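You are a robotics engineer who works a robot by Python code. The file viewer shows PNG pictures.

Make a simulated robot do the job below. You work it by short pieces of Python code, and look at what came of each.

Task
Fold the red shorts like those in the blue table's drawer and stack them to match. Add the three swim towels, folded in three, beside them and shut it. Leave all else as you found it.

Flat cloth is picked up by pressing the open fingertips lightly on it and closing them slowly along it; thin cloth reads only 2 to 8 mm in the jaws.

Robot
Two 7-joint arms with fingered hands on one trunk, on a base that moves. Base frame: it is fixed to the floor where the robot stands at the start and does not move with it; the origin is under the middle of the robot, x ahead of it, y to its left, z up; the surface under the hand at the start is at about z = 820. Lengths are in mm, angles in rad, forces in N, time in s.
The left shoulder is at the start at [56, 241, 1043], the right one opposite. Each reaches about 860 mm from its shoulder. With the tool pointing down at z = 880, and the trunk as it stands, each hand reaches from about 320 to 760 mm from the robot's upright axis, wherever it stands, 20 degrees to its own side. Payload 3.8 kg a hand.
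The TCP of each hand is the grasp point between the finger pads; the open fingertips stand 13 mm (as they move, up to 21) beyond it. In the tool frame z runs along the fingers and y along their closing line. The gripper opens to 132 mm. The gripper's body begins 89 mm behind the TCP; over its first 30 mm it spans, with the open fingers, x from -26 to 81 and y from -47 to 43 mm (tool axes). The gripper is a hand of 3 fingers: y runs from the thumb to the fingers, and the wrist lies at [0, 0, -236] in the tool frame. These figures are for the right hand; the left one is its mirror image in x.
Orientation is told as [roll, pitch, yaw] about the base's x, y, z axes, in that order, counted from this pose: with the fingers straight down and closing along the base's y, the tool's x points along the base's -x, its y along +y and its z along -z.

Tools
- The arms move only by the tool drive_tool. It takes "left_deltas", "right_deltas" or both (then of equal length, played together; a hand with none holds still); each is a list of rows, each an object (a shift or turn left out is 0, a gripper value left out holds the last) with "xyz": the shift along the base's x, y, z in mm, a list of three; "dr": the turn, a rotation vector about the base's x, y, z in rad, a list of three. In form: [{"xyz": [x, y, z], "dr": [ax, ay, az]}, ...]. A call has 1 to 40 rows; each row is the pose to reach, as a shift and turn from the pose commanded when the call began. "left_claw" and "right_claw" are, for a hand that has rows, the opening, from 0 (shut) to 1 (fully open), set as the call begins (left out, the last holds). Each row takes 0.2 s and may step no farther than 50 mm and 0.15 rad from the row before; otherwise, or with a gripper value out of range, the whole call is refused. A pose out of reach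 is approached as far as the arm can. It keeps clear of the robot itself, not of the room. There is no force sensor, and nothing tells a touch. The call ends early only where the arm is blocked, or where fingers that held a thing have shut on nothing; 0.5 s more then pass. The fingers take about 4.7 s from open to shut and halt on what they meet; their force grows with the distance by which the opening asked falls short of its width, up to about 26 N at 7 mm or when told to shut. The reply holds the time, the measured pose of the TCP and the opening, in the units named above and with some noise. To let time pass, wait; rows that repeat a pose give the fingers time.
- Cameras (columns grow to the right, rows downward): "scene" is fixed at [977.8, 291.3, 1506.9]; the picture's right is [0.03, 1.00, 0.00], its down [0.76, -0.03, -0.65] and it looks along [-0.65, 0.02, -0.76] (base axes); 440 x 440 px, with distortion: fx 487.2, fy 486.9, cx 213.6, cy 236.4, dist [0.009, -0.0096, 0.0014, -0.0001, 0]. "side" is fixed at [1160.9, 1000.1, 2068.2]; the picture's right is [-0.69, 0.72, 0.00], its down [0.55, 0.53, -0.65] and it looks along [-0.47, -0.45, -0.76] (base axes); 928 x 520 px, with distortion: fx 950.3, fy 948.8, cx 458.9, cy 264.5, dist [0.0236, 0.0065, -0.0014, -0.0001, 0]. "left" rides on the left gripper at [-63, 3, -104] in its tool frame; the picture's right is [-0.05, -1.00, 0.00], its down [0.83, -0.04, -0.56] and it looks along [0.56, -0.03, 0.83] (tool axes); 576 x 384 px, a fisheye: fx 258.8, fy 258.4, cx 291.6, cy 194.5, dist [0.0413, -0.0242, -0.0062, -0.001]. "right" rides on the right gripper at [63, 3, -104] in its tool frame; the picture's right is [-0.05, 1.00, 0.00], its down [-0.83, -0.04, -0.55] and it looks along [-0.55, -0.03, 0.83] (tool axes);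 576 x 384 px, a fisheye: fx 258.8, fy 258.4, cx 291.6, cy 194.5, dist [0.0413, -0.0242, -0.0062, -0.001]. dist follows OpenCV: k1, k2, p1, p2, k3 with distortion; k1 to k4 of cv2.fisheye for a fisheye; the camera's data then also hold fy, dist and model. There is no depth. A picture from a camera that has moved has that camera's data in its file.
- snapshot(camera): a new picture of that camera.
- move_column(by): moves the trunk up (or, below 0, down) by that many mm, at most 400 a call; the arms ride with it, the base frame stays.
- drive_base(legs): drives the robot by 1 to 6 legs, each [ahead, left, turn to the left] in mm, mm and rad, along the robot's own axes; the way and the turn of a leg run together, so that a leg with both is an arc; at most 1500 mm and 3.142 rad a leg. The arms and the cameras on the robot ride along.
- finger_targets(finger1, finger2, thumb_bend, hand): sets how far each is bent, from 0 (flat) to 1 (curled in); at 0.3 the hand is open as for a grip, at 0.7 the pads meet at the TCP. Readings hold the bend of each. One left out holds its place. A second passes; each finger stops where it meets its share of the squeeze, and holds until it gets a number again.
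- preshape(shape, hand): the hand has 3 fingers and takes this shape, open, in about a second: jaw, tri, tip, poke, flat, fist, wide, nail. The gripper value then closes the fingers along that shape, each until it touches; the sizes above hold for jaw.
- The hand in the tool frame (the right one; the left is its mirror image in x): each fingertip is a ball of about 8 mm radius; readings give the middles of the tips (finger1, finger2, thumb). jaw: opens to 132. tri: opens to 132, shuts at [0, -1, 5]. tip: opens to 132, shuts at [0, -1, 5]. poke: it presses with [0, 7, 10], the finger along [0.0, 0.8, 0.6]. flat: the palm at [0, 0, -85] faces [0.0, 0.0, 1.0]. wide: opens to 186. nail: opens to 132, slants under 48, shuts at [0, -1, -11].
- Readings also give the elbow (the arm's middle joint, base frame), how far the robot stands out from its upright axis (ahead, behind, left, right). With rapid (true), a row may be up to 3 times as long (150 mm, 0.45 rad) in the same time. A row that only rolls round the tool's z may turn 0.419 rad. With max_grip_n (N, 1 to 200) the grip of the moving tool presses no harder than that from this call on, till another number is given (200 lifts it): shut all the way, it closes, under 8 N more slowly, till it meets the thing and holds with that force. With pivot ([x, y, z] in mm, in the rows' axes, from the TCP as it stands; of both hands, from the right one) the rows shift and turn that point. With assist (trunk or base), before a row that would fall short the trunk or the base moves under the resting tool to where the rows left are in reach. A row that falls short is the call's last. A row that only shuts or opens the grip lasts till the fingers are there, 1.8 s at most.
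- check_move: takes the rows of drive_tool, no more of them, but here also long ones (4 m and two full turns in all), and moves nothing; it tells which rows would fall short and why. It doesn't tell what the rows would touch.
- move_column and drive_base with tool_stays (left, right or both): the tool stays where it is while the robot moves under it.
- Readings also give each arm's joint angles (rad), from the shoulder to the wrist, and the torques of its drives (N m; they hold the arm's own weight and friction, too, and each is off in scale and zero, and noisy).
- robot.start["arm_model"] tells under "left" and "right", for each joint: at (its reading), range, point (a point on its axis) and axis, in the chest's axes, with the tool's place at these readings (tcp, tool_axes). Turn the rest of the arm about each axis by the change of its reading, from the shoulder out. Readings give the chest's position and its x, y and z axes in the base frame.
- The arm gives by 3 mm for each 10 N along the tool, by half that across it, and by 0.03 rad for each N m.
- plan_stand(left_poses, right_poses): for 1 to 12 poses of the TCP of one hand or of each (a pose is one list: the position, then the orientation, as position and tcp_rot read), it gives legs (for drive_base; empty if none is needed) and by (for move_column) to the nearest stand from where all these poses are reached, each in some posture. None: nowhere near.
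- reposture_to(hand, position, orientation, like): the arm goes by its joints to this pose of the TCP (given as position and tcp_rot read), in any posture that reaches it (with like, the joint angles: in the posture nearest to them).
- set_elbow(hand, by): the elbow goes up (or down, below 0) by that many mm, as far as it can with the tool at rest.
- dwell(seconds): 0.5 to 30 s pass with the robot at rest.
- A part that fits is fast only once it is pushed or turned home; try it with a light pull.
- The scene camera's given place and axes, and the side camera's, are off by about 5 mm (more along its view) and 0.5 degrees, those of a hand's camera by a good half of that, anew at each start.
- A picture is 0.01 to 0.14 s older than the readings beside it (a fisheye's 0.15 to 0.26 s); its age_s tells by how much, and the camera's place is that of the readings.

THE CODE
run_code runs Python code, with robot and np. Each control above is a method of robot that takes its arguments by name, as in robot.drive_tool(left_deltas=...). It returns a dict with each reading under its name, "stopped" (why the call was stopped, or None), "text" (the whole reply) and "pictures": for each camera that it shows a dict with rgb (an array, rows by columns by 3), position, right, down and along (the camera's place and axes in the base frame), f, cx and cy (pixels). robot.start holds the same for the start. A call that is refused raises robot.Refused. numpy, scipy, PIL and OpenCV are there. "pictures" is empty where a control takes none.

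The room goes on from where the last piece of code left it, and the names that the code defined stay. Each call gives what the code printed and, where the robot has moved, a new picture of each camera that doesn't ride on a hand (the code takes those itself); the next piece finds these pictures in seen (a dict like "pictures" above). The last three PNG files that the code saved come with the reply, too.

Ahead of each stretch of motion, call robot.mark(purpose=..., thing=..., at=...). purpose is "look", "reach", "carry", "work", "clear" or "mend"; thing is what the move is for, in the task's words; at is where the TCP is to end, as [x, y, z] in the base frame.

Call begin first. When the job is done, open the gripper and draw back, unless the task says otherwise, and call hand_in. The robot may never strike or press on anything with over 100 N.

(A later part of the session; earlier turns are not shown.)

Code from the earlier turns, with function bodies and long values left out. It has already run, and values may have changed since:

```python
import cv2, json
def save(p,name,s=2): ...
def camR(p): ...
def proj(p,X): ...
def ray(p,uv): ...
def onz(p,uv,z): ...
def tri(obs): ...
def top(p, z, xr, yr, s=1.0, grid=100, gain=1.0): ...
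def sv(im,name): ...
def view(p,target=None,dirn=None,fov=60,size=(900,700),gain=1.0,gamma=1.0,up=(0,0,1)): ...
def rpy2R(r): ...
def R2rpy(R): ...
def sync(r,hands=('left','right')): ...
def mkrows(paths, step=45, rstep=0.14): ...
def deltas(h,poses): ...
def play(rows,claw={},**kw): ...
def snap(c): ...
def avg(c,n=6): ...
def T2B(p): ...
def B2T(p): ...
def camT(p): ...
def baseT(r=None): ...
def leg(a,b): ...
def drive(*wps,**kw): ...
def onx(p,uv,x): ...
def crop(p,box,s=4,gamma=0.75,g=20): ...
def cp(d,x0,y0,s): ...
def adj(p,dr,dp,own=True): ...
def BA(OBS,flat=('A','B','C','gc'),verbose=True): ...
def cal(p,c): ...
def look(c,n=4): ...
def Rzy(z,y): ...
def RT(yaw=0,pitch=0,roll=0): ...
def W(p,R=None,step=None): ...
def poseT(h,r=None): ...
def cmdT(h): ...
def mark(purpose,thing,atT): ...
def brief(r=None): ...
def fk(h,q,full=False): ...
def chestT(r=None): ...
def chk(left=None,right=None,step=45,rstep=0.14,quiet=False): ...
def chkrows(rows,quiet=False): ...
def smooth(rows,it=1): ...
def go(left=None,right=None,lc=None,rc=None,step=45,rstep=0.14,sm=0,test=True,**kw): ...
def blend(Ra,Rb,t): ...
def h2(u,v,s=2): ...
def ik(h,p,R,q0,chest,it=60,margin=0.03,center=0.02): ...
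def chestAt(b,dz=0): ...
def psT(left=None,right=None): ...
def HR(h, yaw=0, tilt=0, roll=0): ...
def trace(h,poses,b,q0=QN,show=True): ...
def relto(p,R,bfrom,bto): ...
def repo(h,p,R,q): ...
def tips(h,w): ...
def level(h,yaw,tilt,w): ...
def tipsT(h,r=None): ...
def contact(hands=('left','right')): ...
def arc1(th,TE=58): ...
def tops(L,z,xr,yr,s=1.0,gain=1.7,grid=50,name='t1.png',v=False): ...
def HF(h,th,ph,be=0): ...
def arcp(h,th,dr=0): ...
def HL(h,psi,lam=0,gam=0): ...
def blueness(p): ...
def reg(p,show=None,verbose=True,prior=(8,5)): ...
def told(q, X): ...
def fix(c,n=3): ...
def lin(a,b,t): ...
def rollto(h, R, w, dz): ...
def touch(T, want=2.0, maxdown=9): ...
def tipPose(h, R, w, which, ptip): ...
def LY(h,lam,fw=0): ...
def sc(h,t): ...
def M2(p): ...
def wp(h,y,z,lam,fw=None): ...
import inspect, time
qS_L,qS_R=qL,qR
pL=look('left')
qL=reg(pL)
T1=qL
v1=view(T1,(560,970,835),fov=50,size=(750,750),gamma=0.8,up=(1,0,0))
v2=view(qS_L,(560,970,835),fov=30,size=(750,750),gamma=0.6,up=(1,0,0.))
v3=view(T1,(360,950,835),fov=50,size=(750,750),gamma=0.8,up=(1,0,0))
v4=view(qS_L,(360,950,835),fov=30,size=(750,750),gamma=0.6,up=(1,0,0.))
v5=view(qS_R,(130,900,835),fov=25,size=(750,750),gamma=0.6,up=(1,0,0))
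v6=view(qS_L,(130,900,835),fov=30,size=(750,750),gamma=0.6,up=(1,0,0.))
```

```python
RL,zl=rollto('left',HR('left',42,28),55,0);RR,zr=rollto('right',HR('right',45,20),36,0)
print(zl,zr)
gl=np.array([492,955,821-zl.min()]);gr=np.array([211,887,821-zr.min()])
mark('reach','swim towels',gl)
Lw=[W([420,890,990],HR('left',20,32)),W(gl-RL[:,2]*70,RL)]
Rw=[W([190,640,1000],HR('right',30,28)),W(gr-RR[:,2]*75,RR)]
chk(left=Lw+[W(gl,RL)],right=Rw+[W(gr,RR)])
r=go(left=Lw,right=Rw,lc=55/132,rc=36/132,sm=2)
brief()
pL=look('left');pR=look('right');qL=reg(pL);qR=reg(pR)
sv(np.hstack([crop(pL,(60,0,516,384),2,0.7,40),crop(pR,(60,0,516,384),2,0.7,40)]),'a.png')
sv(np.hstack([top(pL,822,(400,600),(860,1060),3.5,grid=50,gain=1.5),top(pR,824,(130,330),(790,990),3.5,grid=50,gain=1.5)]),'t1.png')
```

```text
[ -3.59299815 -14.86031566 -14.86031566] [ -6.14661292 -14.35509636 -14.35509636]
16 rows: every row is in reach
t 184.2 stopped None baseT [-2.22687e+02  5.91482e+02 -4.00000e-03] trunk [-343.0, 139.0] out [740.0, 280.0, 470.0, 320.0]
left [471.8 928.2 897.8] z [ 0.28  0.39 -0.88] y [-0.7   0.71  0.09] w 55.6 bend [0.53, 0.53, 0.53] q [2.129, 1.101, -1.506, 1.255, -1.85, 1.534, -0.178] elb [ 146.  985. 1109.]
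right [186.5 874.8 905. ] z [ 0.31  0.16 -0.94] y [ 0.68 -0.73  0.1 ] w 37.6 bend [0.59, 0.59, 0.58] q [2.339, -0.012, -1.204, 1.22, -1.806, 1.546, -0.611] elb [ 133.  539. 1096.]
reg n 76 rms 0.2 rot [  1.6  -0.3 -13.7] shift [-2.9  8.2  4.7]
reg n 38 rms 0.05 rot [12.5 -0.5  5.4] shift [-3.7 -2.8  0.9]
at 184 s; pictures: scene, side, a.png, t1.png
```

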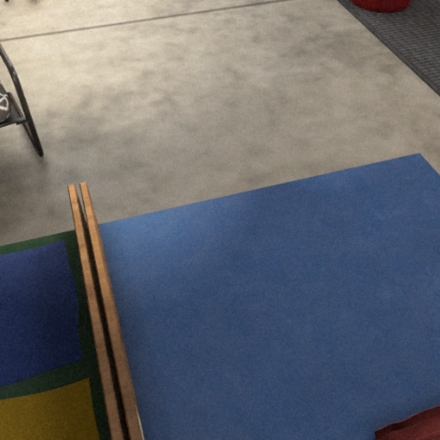

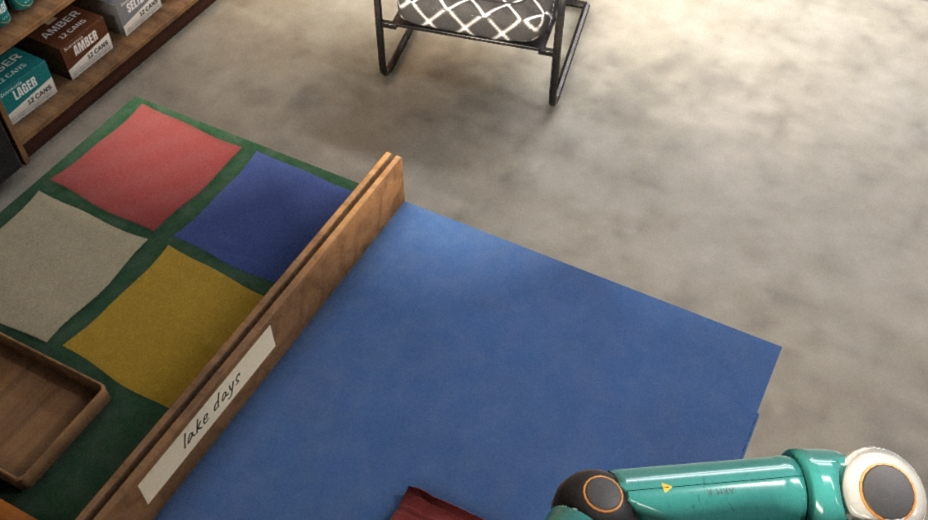

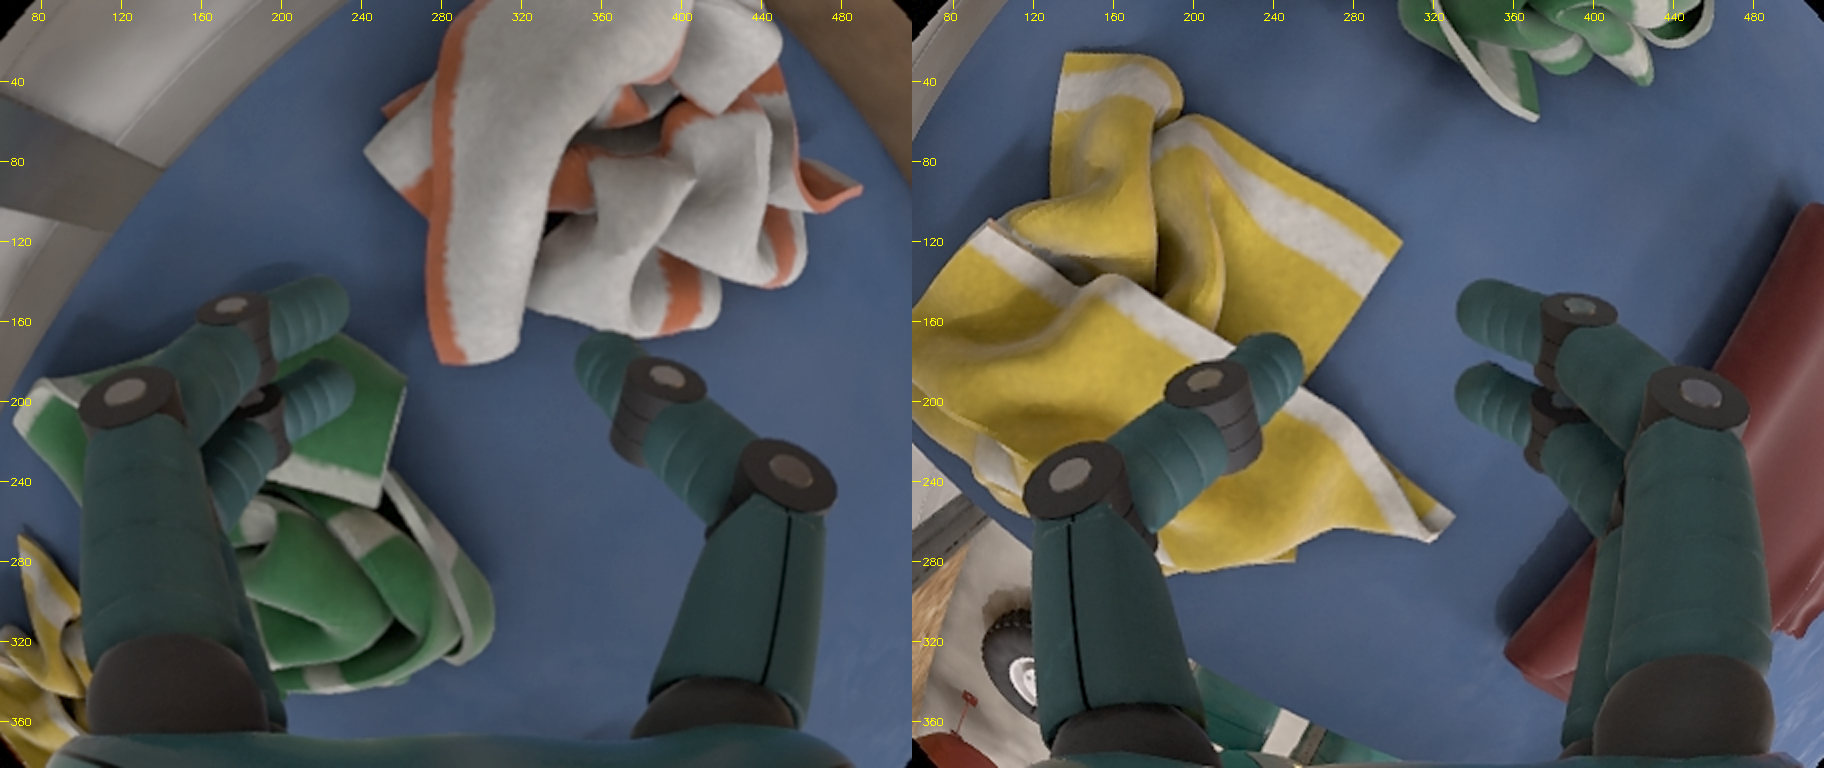

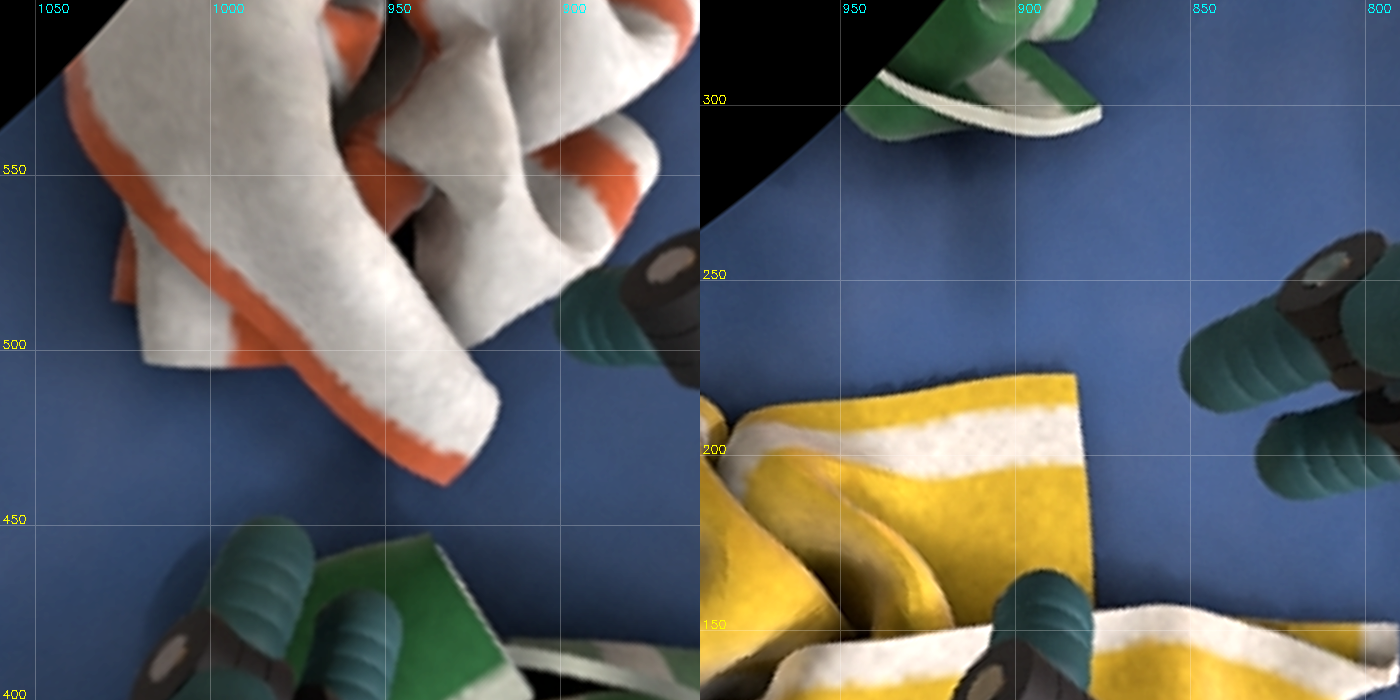

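```python
RL,zl=rollto('left',HR('left',15,27),44,0);RR,zr=rollto('right',HR('right',45,20),36,-2)
TT={'left':[np.array([478,937,816-zl.min()]),RL],'right':[np.array([212,894,820-zr.min()]),RR]}
mark('reach','swim towels',TT['left'][0])
r=go(left=[W(TT['left'][0]+[-3,-2,25],RL),W(TT['left'][0],RL,14)],right=[W(TT['right'][0]+[-3,-2,25],RR),W(TT['right'][0],RR,14)],lc=44/132)
contact()
pL=look('left');pR=look('right')
sv(np.hstack([crop(pL,(140,40,440,300),3,0.7,40),crop(pR,(140,40,440,300),3,0.7,40)]),'a.png')
```

```text
left err [-0.4  0.2  0.7] rot [ 0.002 -0.001  0.003] tipz [828.3 817.  816.9] tips [[-12.1, 30.3, 4.5], [11.9, 30.0, 4.8], [0.1, -30.4, 3.8]] w 44.9 tau [14.51, 4.36, 6.43, -0.75, -0.43, -0.14, 0.05]
right err [-0.8  1.   4.3] rot [ 0.004 -0.003  0.002] tipz [832.8 824.2 827. ] tips [[11.6, 26.6, 4.6], [-12.1, 25.9, 5.0], [-1.0, -26.1, 3.0]] w 37.8 tau [8.15, 3.97, 3.95, 0.41, 0.11, 0.32, -0.04]
at 186 s; pictures: scene, side, a.png
```

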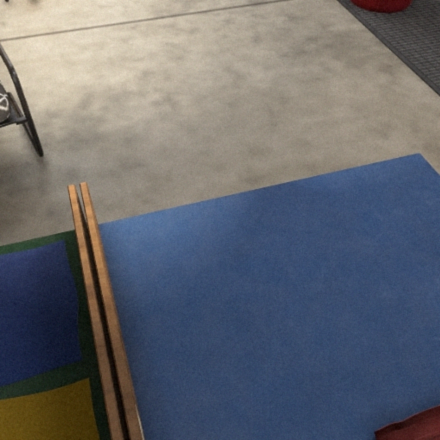

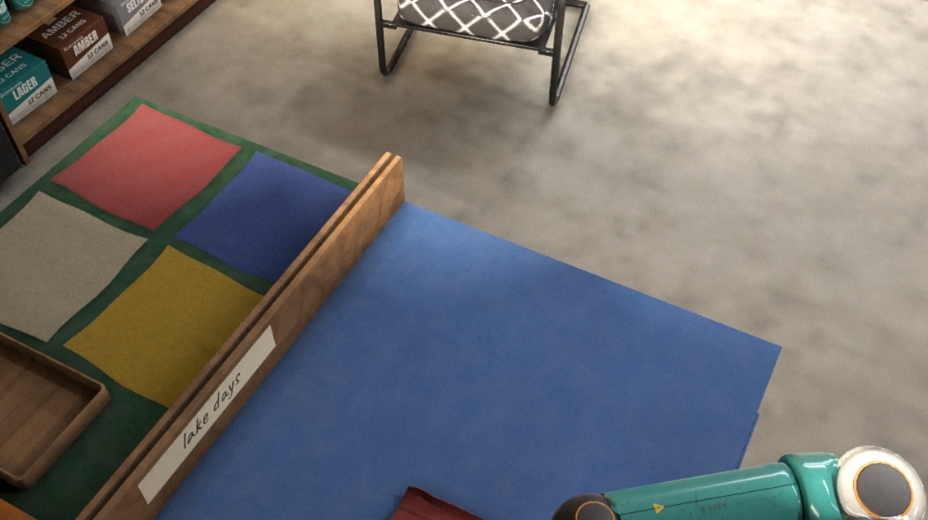

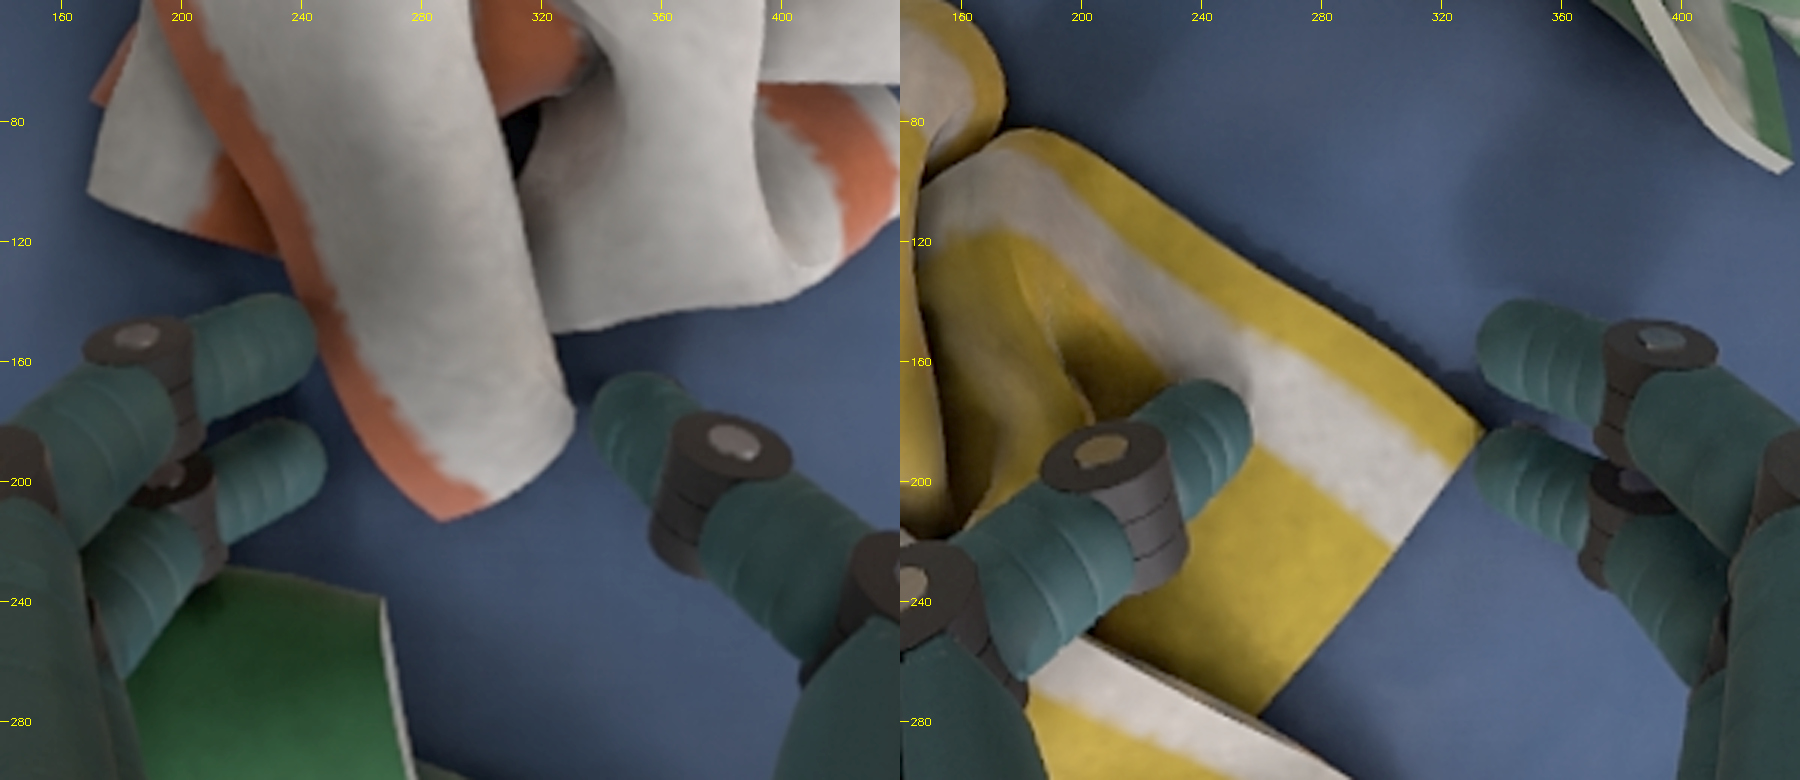

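```python
def pinch(TT,shift={},n=8):
    rows={}
    for h,(p,R) in TT.items():
        s=np.array(shift.get(h,[0,0,0]),float)
        rows[h]=[W(p+s*[min(1,(i+1)/(n-2)),min(1,(i+1)/(n-2)),1 if True else 0],R) for i in range(n)]
    return play(rows,{h:0 for h in TT})
mark('reach','swim towels',TT['left'][0])
pinch(TT,{'left':[0,0,-1.5],'right':[-4,4,2.0]})
contact()
mark('carry','swim towels',[450,560,1150])
r=go(left=[W(TT['left'][0]+[5,0,90],RL,30)],right=[W(TT['right'][0]+[-10,0,90],RR,30)])
brief()
pL=look('left');pR=look('right')
sv(np.hstack([crop(pL,(60,0,516,384),2,0.7,40),crop(pR,(60,0,516,384),2,0.7,40)]),'a.png')
```

```text
left err [-1.   1.1  3.3] rot [ 0.005 -0.     0.002] tipz [826.1 815.1 820. ] tips [[-12.5, 10.5, 6.1], [11.7, 12.7, 6.3], [0.0, -9.3, 4.1]] w 0.0 tau [12.64, 2.74, 5.52, 0.23, 0.45, -0.47, 0.1]
right err [ 0.3 -0.3  2.1] rot [-0.004 -0.006 -0.001] tipz [832.6 824.  829.7] tips [[12.8, 8.3, 4.0], [-11.8, 9.9, 4.3], [-0.1, -6.9, 1.3]] w 9.9 tau [10.4, 2.7, 6.18, 0.43, 0.22, -0.46, 0.03]
t 189.3 stopped None baseT [-2.22687e+02  5.91482e+02 -4.00000e-03] trunk [-343.0, 139.0] out [730.0, 280.0, 500.0, 320.0]
left [483.  936.9 920.8] z [ 0.41  0.23 -0.88] y [-0.31  0.94  0.11] w 0.0 bend [0.69, 0.75, 0.7] q [2.126, 1.23, -1.463, 1.33, -1.789, 1.372, -0.665] elb [ 121. 1018. 1118.]
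right [202.  893.9 925.8] z [ 0.29  0.2  -0.94] y [ 0.69 -0.72  0.06] w 7.0 bend [0.7, 0.69, 0.68] q [2.379, -0.051, -1.169, 1.059, -1.768, 1.513, -0.728] elb [ 122.  552. 1106.]
at 190 s; pictures: scene, side, a.png
```

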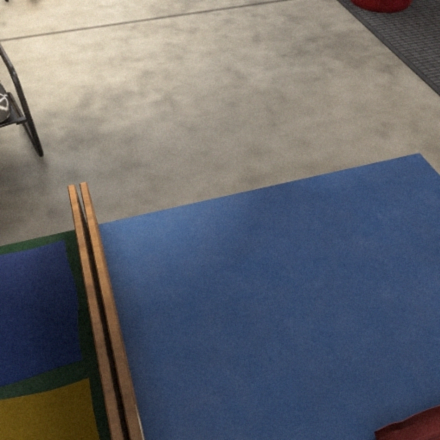

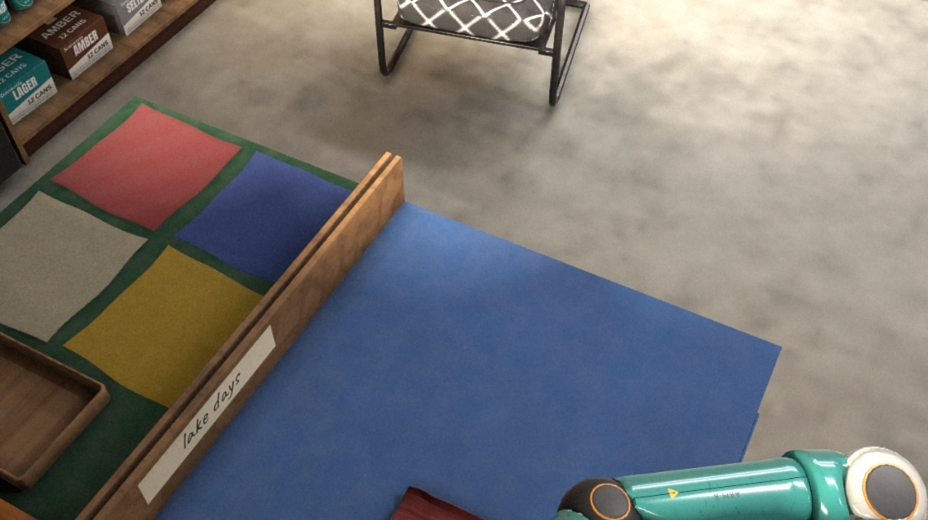

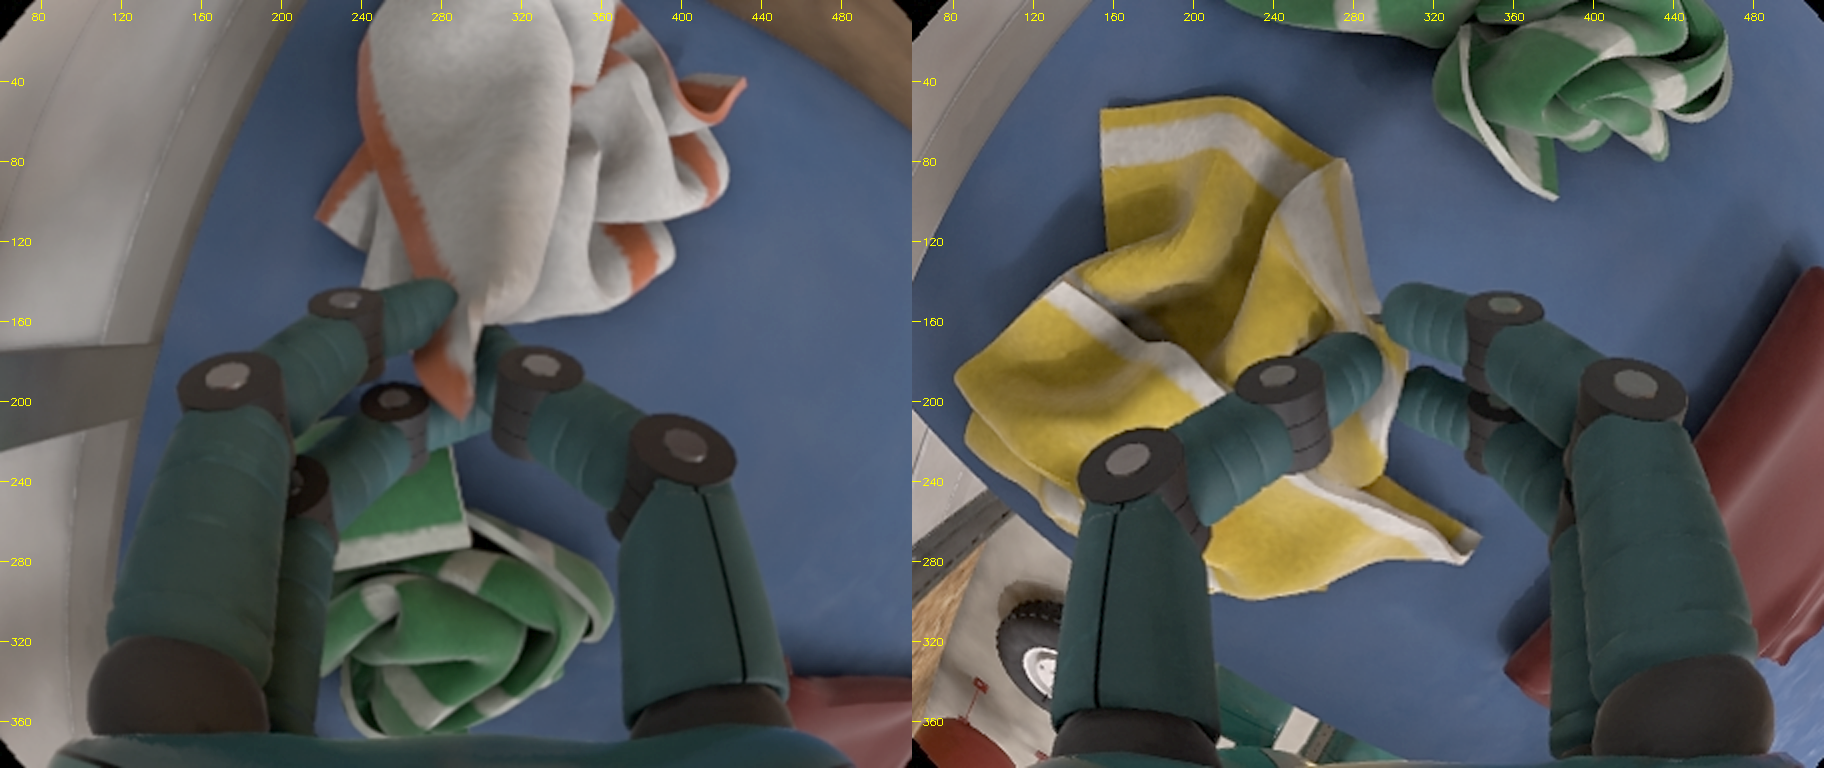

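```python
Lw=[W([520,930,1120],HR('left',12,42)),W([500,860,1310],HR('left',0,62))]
Rw=[W([200,880,1120],HR('right',42,38)),W([210,790,1310],HR('right',35,55))]
L2w=[W([500,650,1320],HR('left',-12,62)),W([520,470,1290],HR('left',-22,62))]
R2w=[W([230,520,1320],HR('right',20,55)),W([240,300,1290],HR('right',10,55))]
ok=chk(left=Lw+L2w,right=Rw+R2w)
if ok:
    r=go(left=Lw,right=Rw,sm=2);brief()
    pL=look('left');pR=look('right')
    sv(np.hstack([crop(pL,(60,0,516,384),2,0.7,40),crop(pR,(60,0,516,384),2,0.7,40)]),'a.png')
```

```text
22 rows: left hand would fall short: row 22 (row 22: the arm is stretched; short by 25.0 mm and 0.017 rad; no clear posture reaches the last pose from here; it does with the base 100.0 mm ahead and 0.0 to the left; it does with the tool turned by [-0.349, 0.209, -0.332] rad about the base axes)
at 190 s; pictures: scene, side
```

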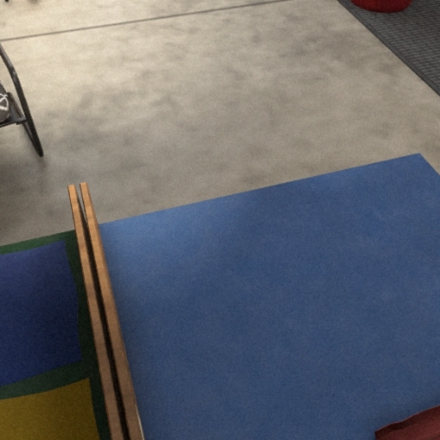

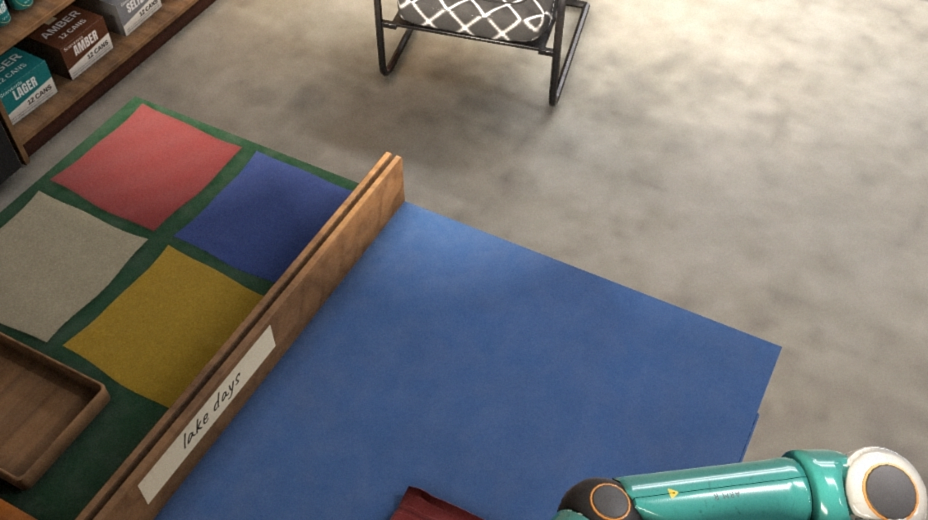

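```python
r=go(left=Lw,right=Rw,sm=2);brief()
pL=look('left');pR=look('right')
sv(np.hstack([crop(pL,(0,0,576,384),2,0.7,40)[:,100:1050],crop(pR,(0,0,576,384),2,0.7,40)[:,100:1050]]),'a.png')
```

```text
t 192.1 stopped None baseT [-2.22591e+02  5.91455e+02 -4.00000e-03] trunk [-343.0, 139.0] out [740.0, 280.0, 460.0, 300.0]
left [ 500.4  860.2 1310. ] z [ 0.88  0.   -0.47] y [-0.  1. -0.] w 0.0 bend [0.69, 0.75, 0.7] q [2.611, 1.173, -1.269, 1.119, -1.845, 1.299, -1.035] elb [  92.  980. 1232.]
right [ 210.5  790.1 1310.2] z [ 0.67  0.47 -0.57] y [ 0.57 -0.82  0.  ] w 6.8 bend [0.7, 0.69, 0.68] q [2.794, 0.414, -0.864, 1.274, -1.822, 1.634, -0.628] elb [  93.  436. 1277.]
at 193 s; pictures: scene, side, a.png
```

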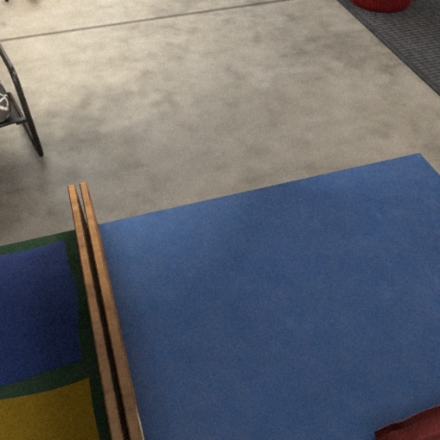

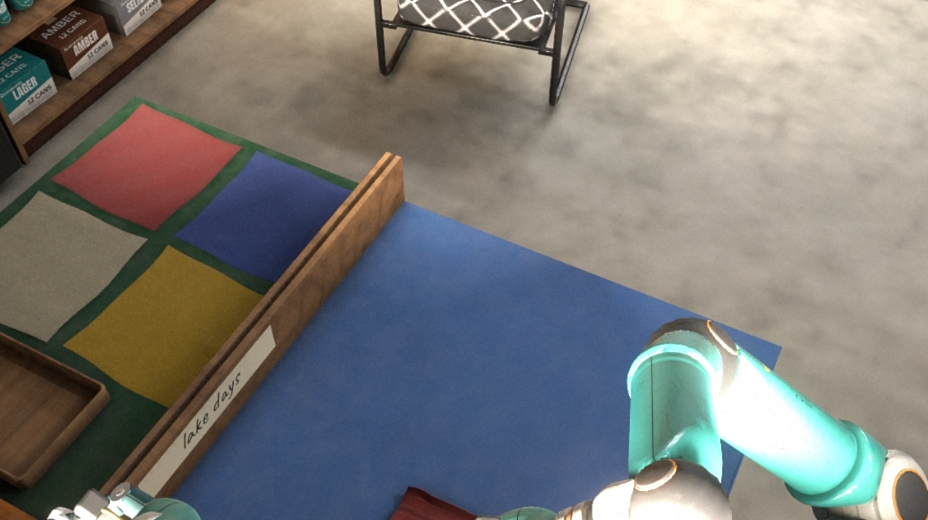

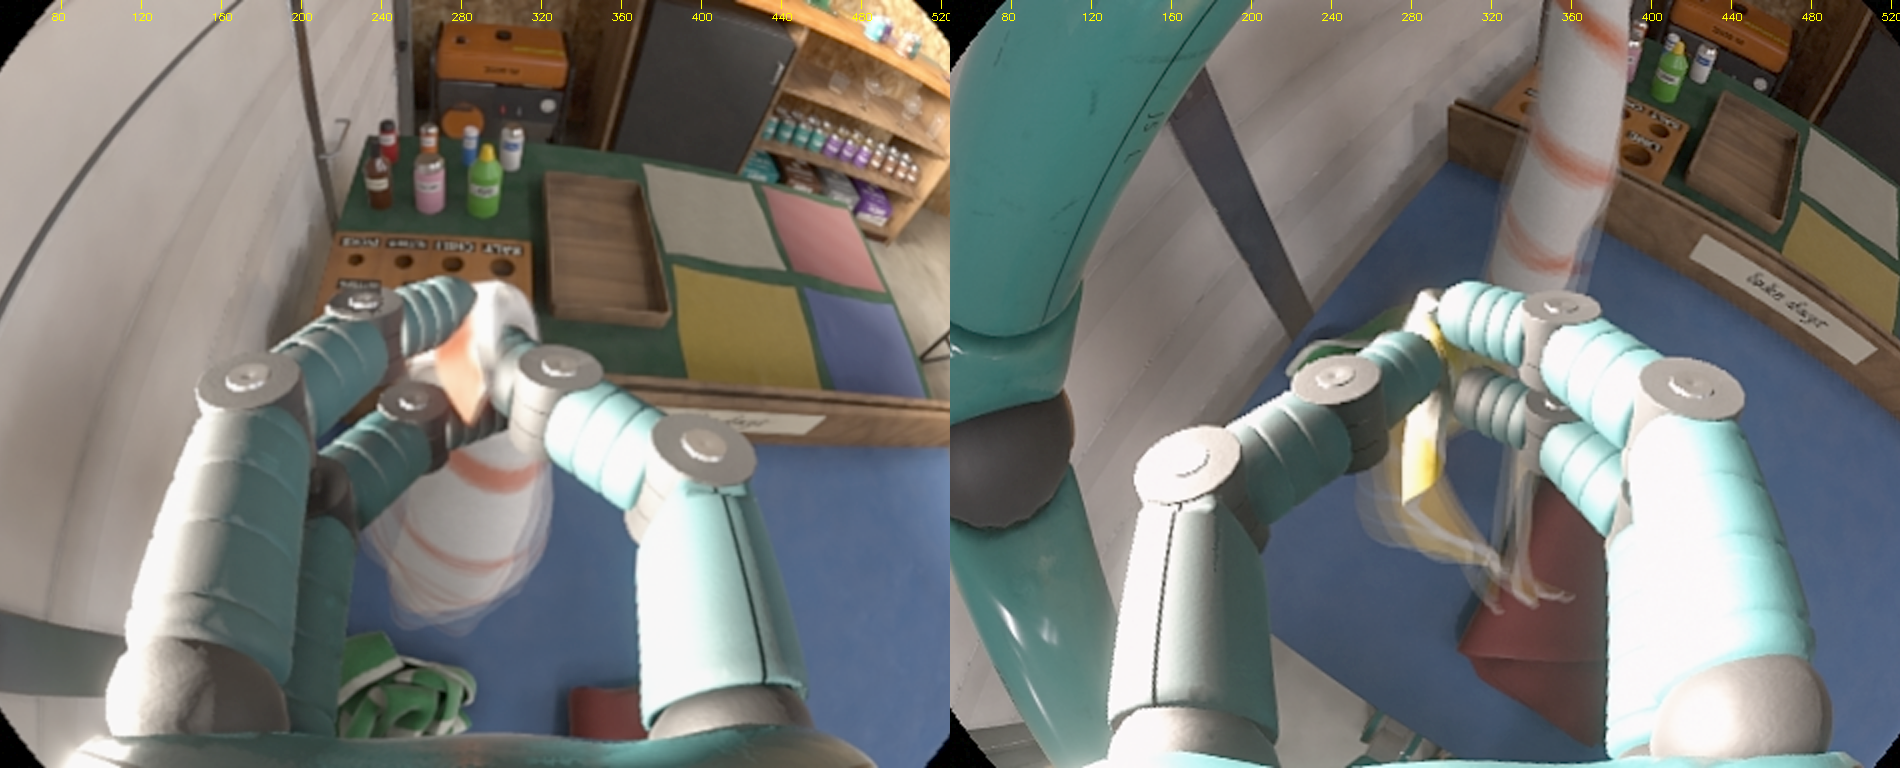

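```python
L2w=[W([500,700,1310],HR('left',-10,62)),W([490,600,1300],HR('left',-20,62))]
R2w=[W([230,540,1320],HR('right',20,55)),W([250,330,1300],HR('right',10,55))]
mark('carry','swim towels',[250,330,1300])
r=go(left=L2w,right=R2w,sm=3,step=40);brief()
time.sleep(2.5)
a=fix('side',1);b=fix('scene',1)
pL=look('left',1);pR=look('right',1)
sv(np.hstack([crop(pL,(0,0,576,384),2,0.7,40)[:,100:1050],crop(pR,(0,0,576,384),2,0.7,40)[:,100:1050]]),'a.png')
sv(np.hstack([crop(a,(330,200,800,520),2,0.8,40),cv2.resize(crop(b,(120,120,440,440),2,0.7,40),(640,640))]),'s.png')
```

```text
t 196.5 stopped None baseT [-2.22687e+02  5.91482e+02 -4.00000e-03] trunk [-343.0, 139.0] out [740.0, 280.0, 350.0, 550.0]
left [ 490.2  600.2 1299.7] z [ 0.83 -0.3  -0.47] y [ 0.34  0.94 -0.  ] w 0.0 bend [0.69, 0.75, 0.7] q [2.627, 0.773, -1.203, 1.004, -1.792, 1.21, -1.012] elb [ 133.  859. 1241.]
right [ 250.4  330.7 1300. ] z [ 0.81  0.14 -0.58] y [ 0.17 -0.99 -0.  ] w 6.8 bend [0.7, 0.69, 0.68] q [2.525, 1.503, -0.737, 1.808, -1.541, 1.822, -0.82] elb [  18.  113. 1203.]
at 200 s; pictures: scene, side, a.png, s.png
```

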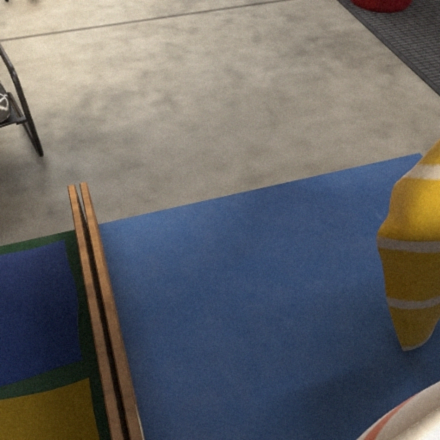

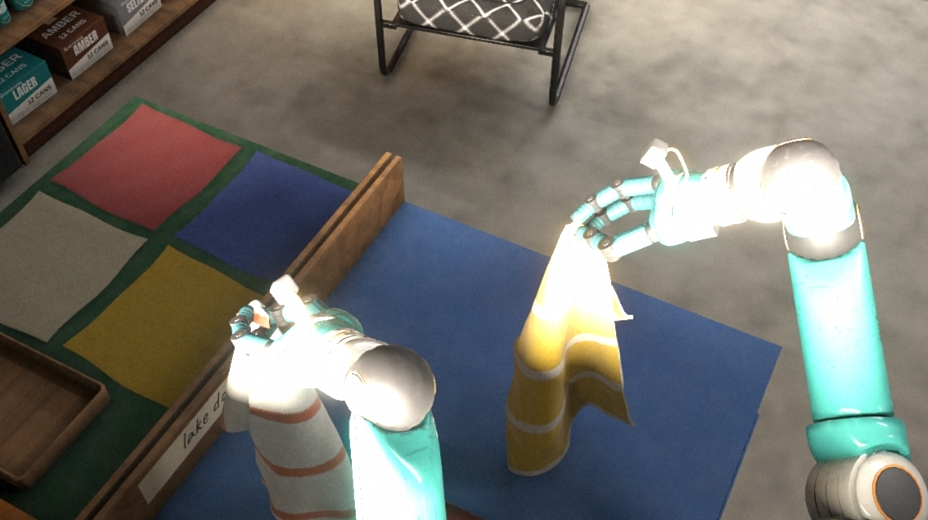

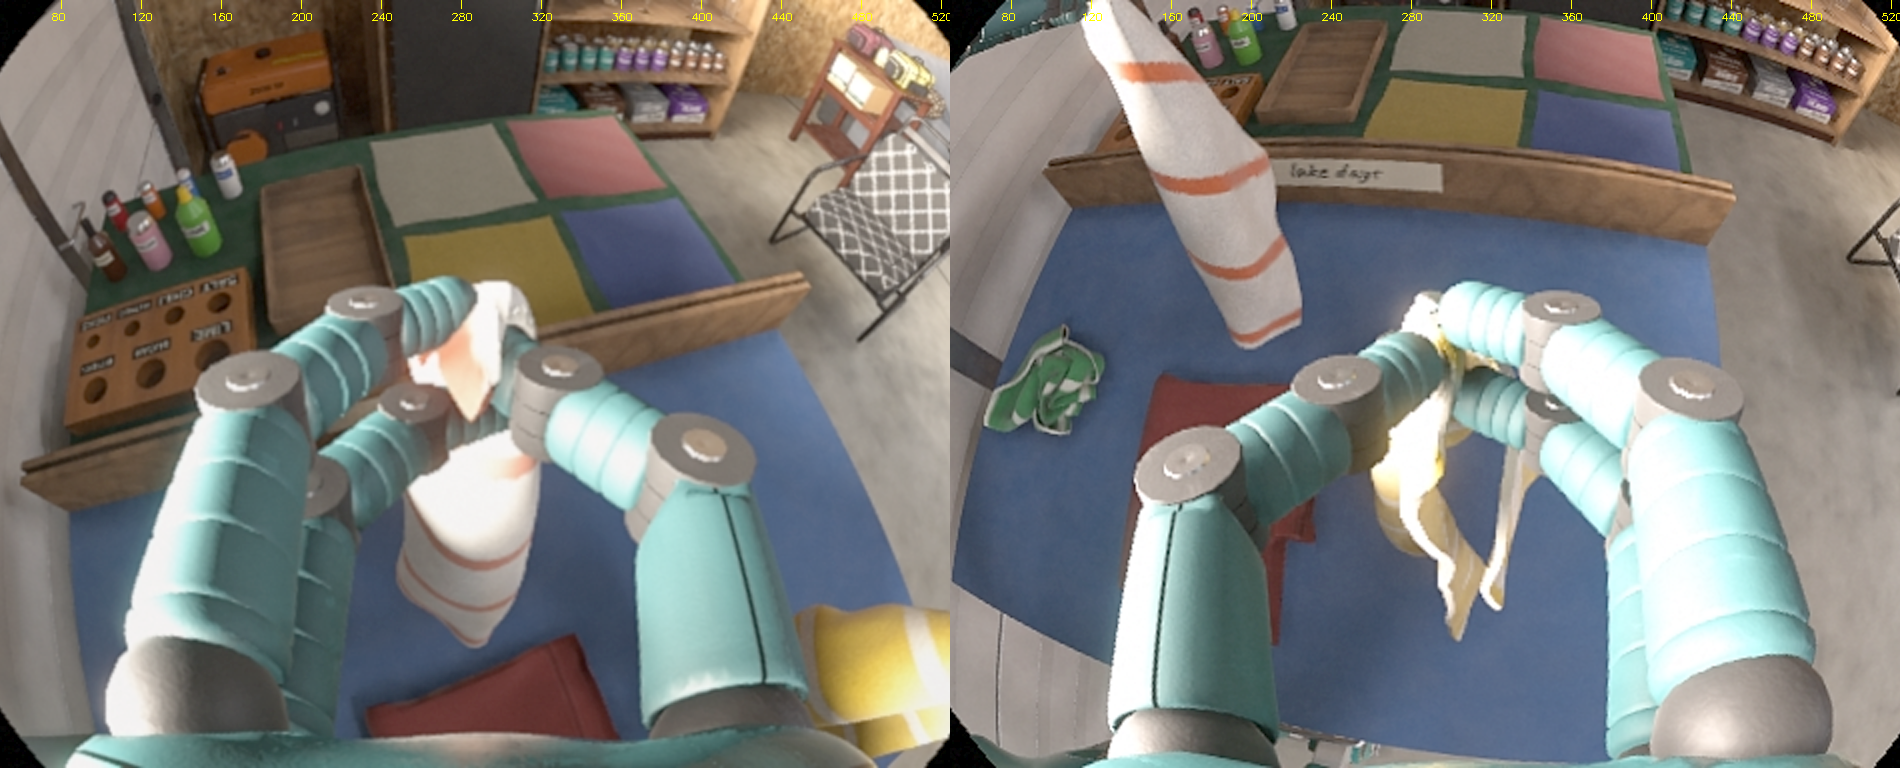

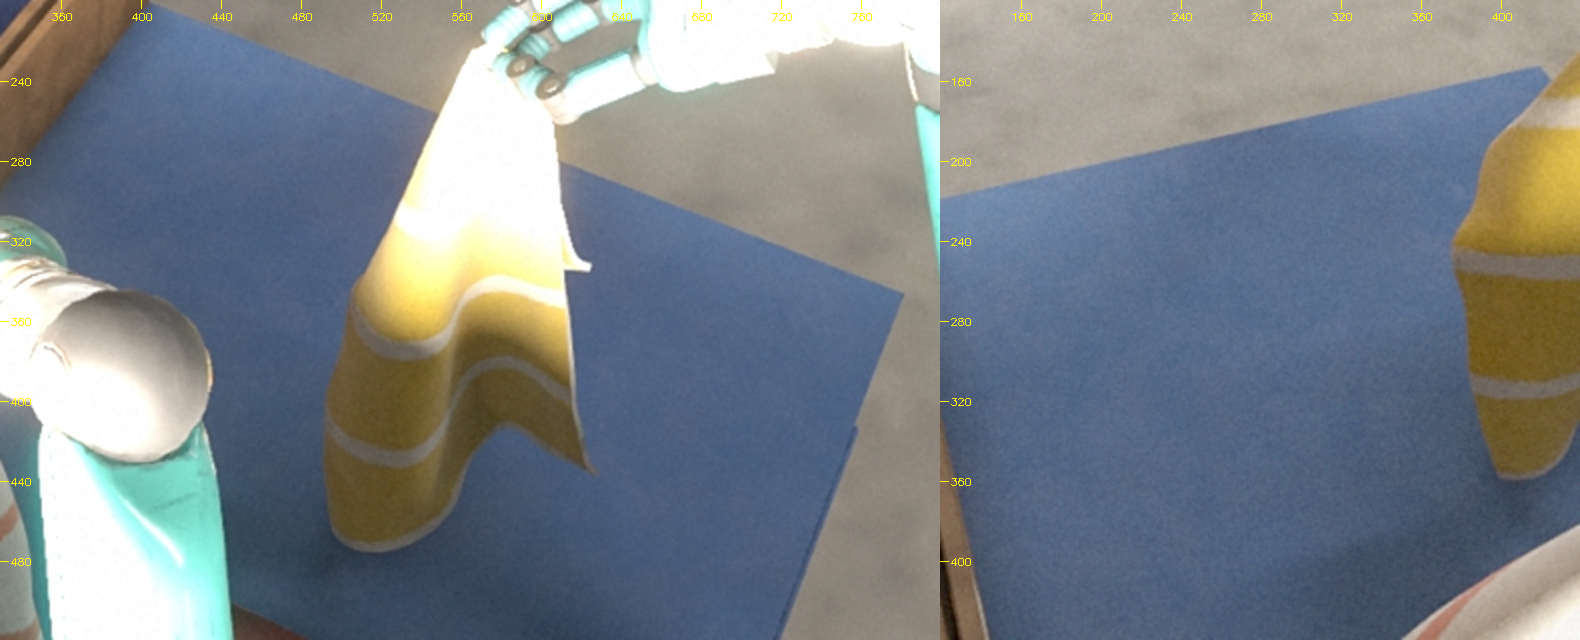

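```python
A=poseT('right')[0]
for nm,u1,u2 in (('B',(625,332),(323.5,304)),('D',(628,436),(303.5,319))):
    X,e=tri([(a,u1),(pR,u2)]);print(nm,X.round(),np.round(e,1),np.linalg.norm(X-A).round())
print('white bottom',tri([(pR,((1245-950)/2+50,348/2)),(pL,(477/2+50,646/2))]))
print('yellow bottom',tri([(a,(522,474)),(b,(410,358))]))
```

```text
B [ 191.  293. 1093.] [0.7 0.7] 219.0
D [150. 312. 893.] [0.1 0.1] 419.0
white bottom (array([424.43187107, 601.03315897, 888.94711458]), [1.181372369789602, 1.1813723697896215])
yellow bottom (array([273.87818732, 401.46843373, 805.18625728]), [9.677647703591061, 9.677647703590843])
at 200 s; pictures: none, as the robot has not moved
```

```python
mark('carry','swim towels',[110,340,842])
drive((-235,400,0))
Lw=[W([480,350,1290],HR('left',-10,60)),W([470,345,1190],HR('left',-8,55)),W([150,340,870],HR('left',0,30)),W([120,340,840],HR('left',0,25),20)]
Rw=[W([470,125,1310],HR('right',-5,60)),W([470,115,1240],HR('right',-5,58)),W([115,105,880],HR('right',0,30)),W([85,105,848],HR('right',0,25),20)]
ok=chk(left=Lw,right=Rw,step=40)
if ok:
    r=go(left=Lw,right=Rw,step=40,sm=1);brief();contact()
    a=fix('side',1);b=fix('scene',2)
    tops([a,b],826,(0,700),(0,520),s=1.3,gain=1.5)
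```

```text
legs [[-11.9, -191.5, 0.0042]]
stopped None baseT [-237.798  396.913   -0.   ]
25 rows: right hand would fall short: row 20, 21, 22, 23, 24, 25 (row 20: joint 2, 4 at its end (1 is at the shoulder); short by 38.0 mm and 0.035 rad; the last pose is in reach with the trunk moved by -200.0 mm)
at 203 s; pictures: scene, side
```

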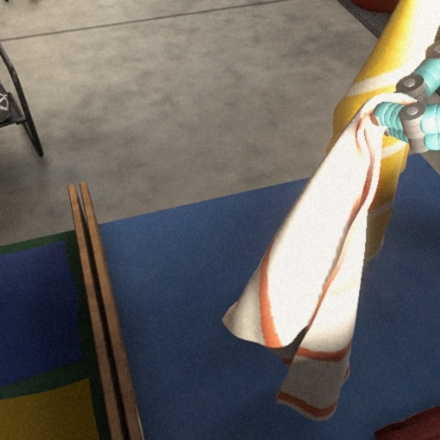

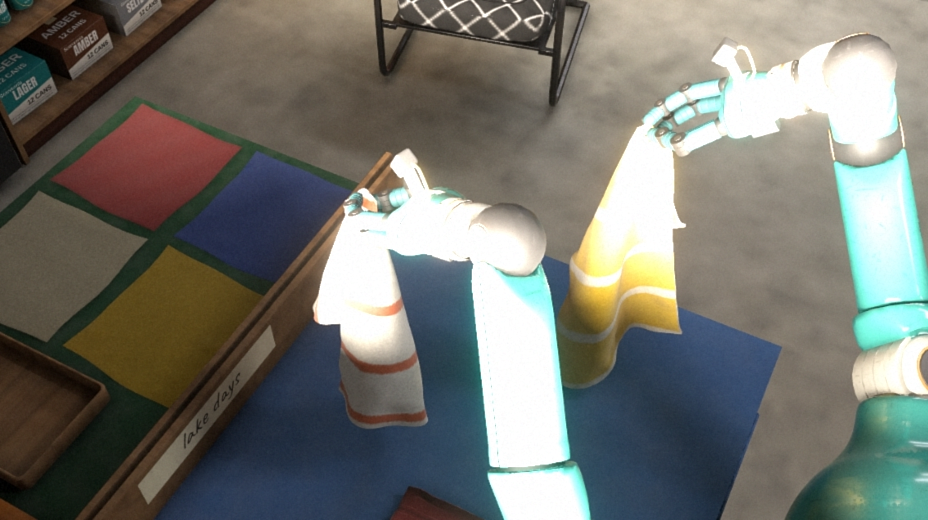

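```python
Lw=[W([480,350,1290],HR('left',-10,60)),W([470,345,1190],HR('left',-8,55)),W([170,340,875],HR('left',0,15)),W([140,340,836],HR('left',0,12),20)]
Rw=[W([470,125,1310],HR('right',-5,60)),W([470,115,1240],HR('right',-5,58)),W([150,105,885],HR('right',0,10)),W([120,105,844],HR('right',0,8),20)]
ok=chk(left=Lw,right=Rw,step=40)
if ok:
    r=go(left=Lw,right=Rw,step=40,sm=1);brief();contact()
    a=fix('side',1);b=fix('scene',2)
    tops([a,b],826,(0,700),(0,520),s=1.3,gain=1.5)
```

```text
24 rows: every row is in reach
t 212.3 stopped None baseT [-237.853  396.721   -0.   ] trunk [-342.0, 140.0] out [480.0, 280.0, 310.0, 610.0]
left [139.1 340.1 835.6] z [ 0.21  0.   -0.98] y [-0.  1.  0.] w 0.0 bend [0.69, 0.75, 0.7] q [2.224, 0.548, -1.412, 2.04, -1.639, 1.517, 0.412] elb [ 177.  623. 1104.]
right [120.7 104.9 844.4] z [ 0.14  0.   -0.99] y [-0. -1. -0.] w 2.6 bend [0.7, 0.69, 0.69] q [1.134, 1.887, -0.511, 2.515, -1.464, 1.335, -0.464] elb [ -77. -142. 1122.]
left err [-0.9  0.1 -0.4] rot [0.002 0.001 0.   ] tipz [824.1 823.2 824.7] tips [[-11.9, 9.1, 6.1], [12.3, -3.1, 1.9], [0.2, -4.1, 2.9]] w 0.0 tau [12.88, 3.33, 6.31, -0.56, 0.0, 0.01, -0.01]
right err [ 0.7 -0.1  0.4] rot [ 0.001 -0.002 -0.003] tipz [833.1 829.5 834.7] tips [[12.5, 8.0, 5.1], [-11.9, 10.0, 5.3], [0.0, -7.0, 1.7]] w 2.6 tau [4.75, 6.51, 5.69, -0.74, 0.17, -0.07, -0.1]
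at 212 s; pictures: scene, side, t1.png
```

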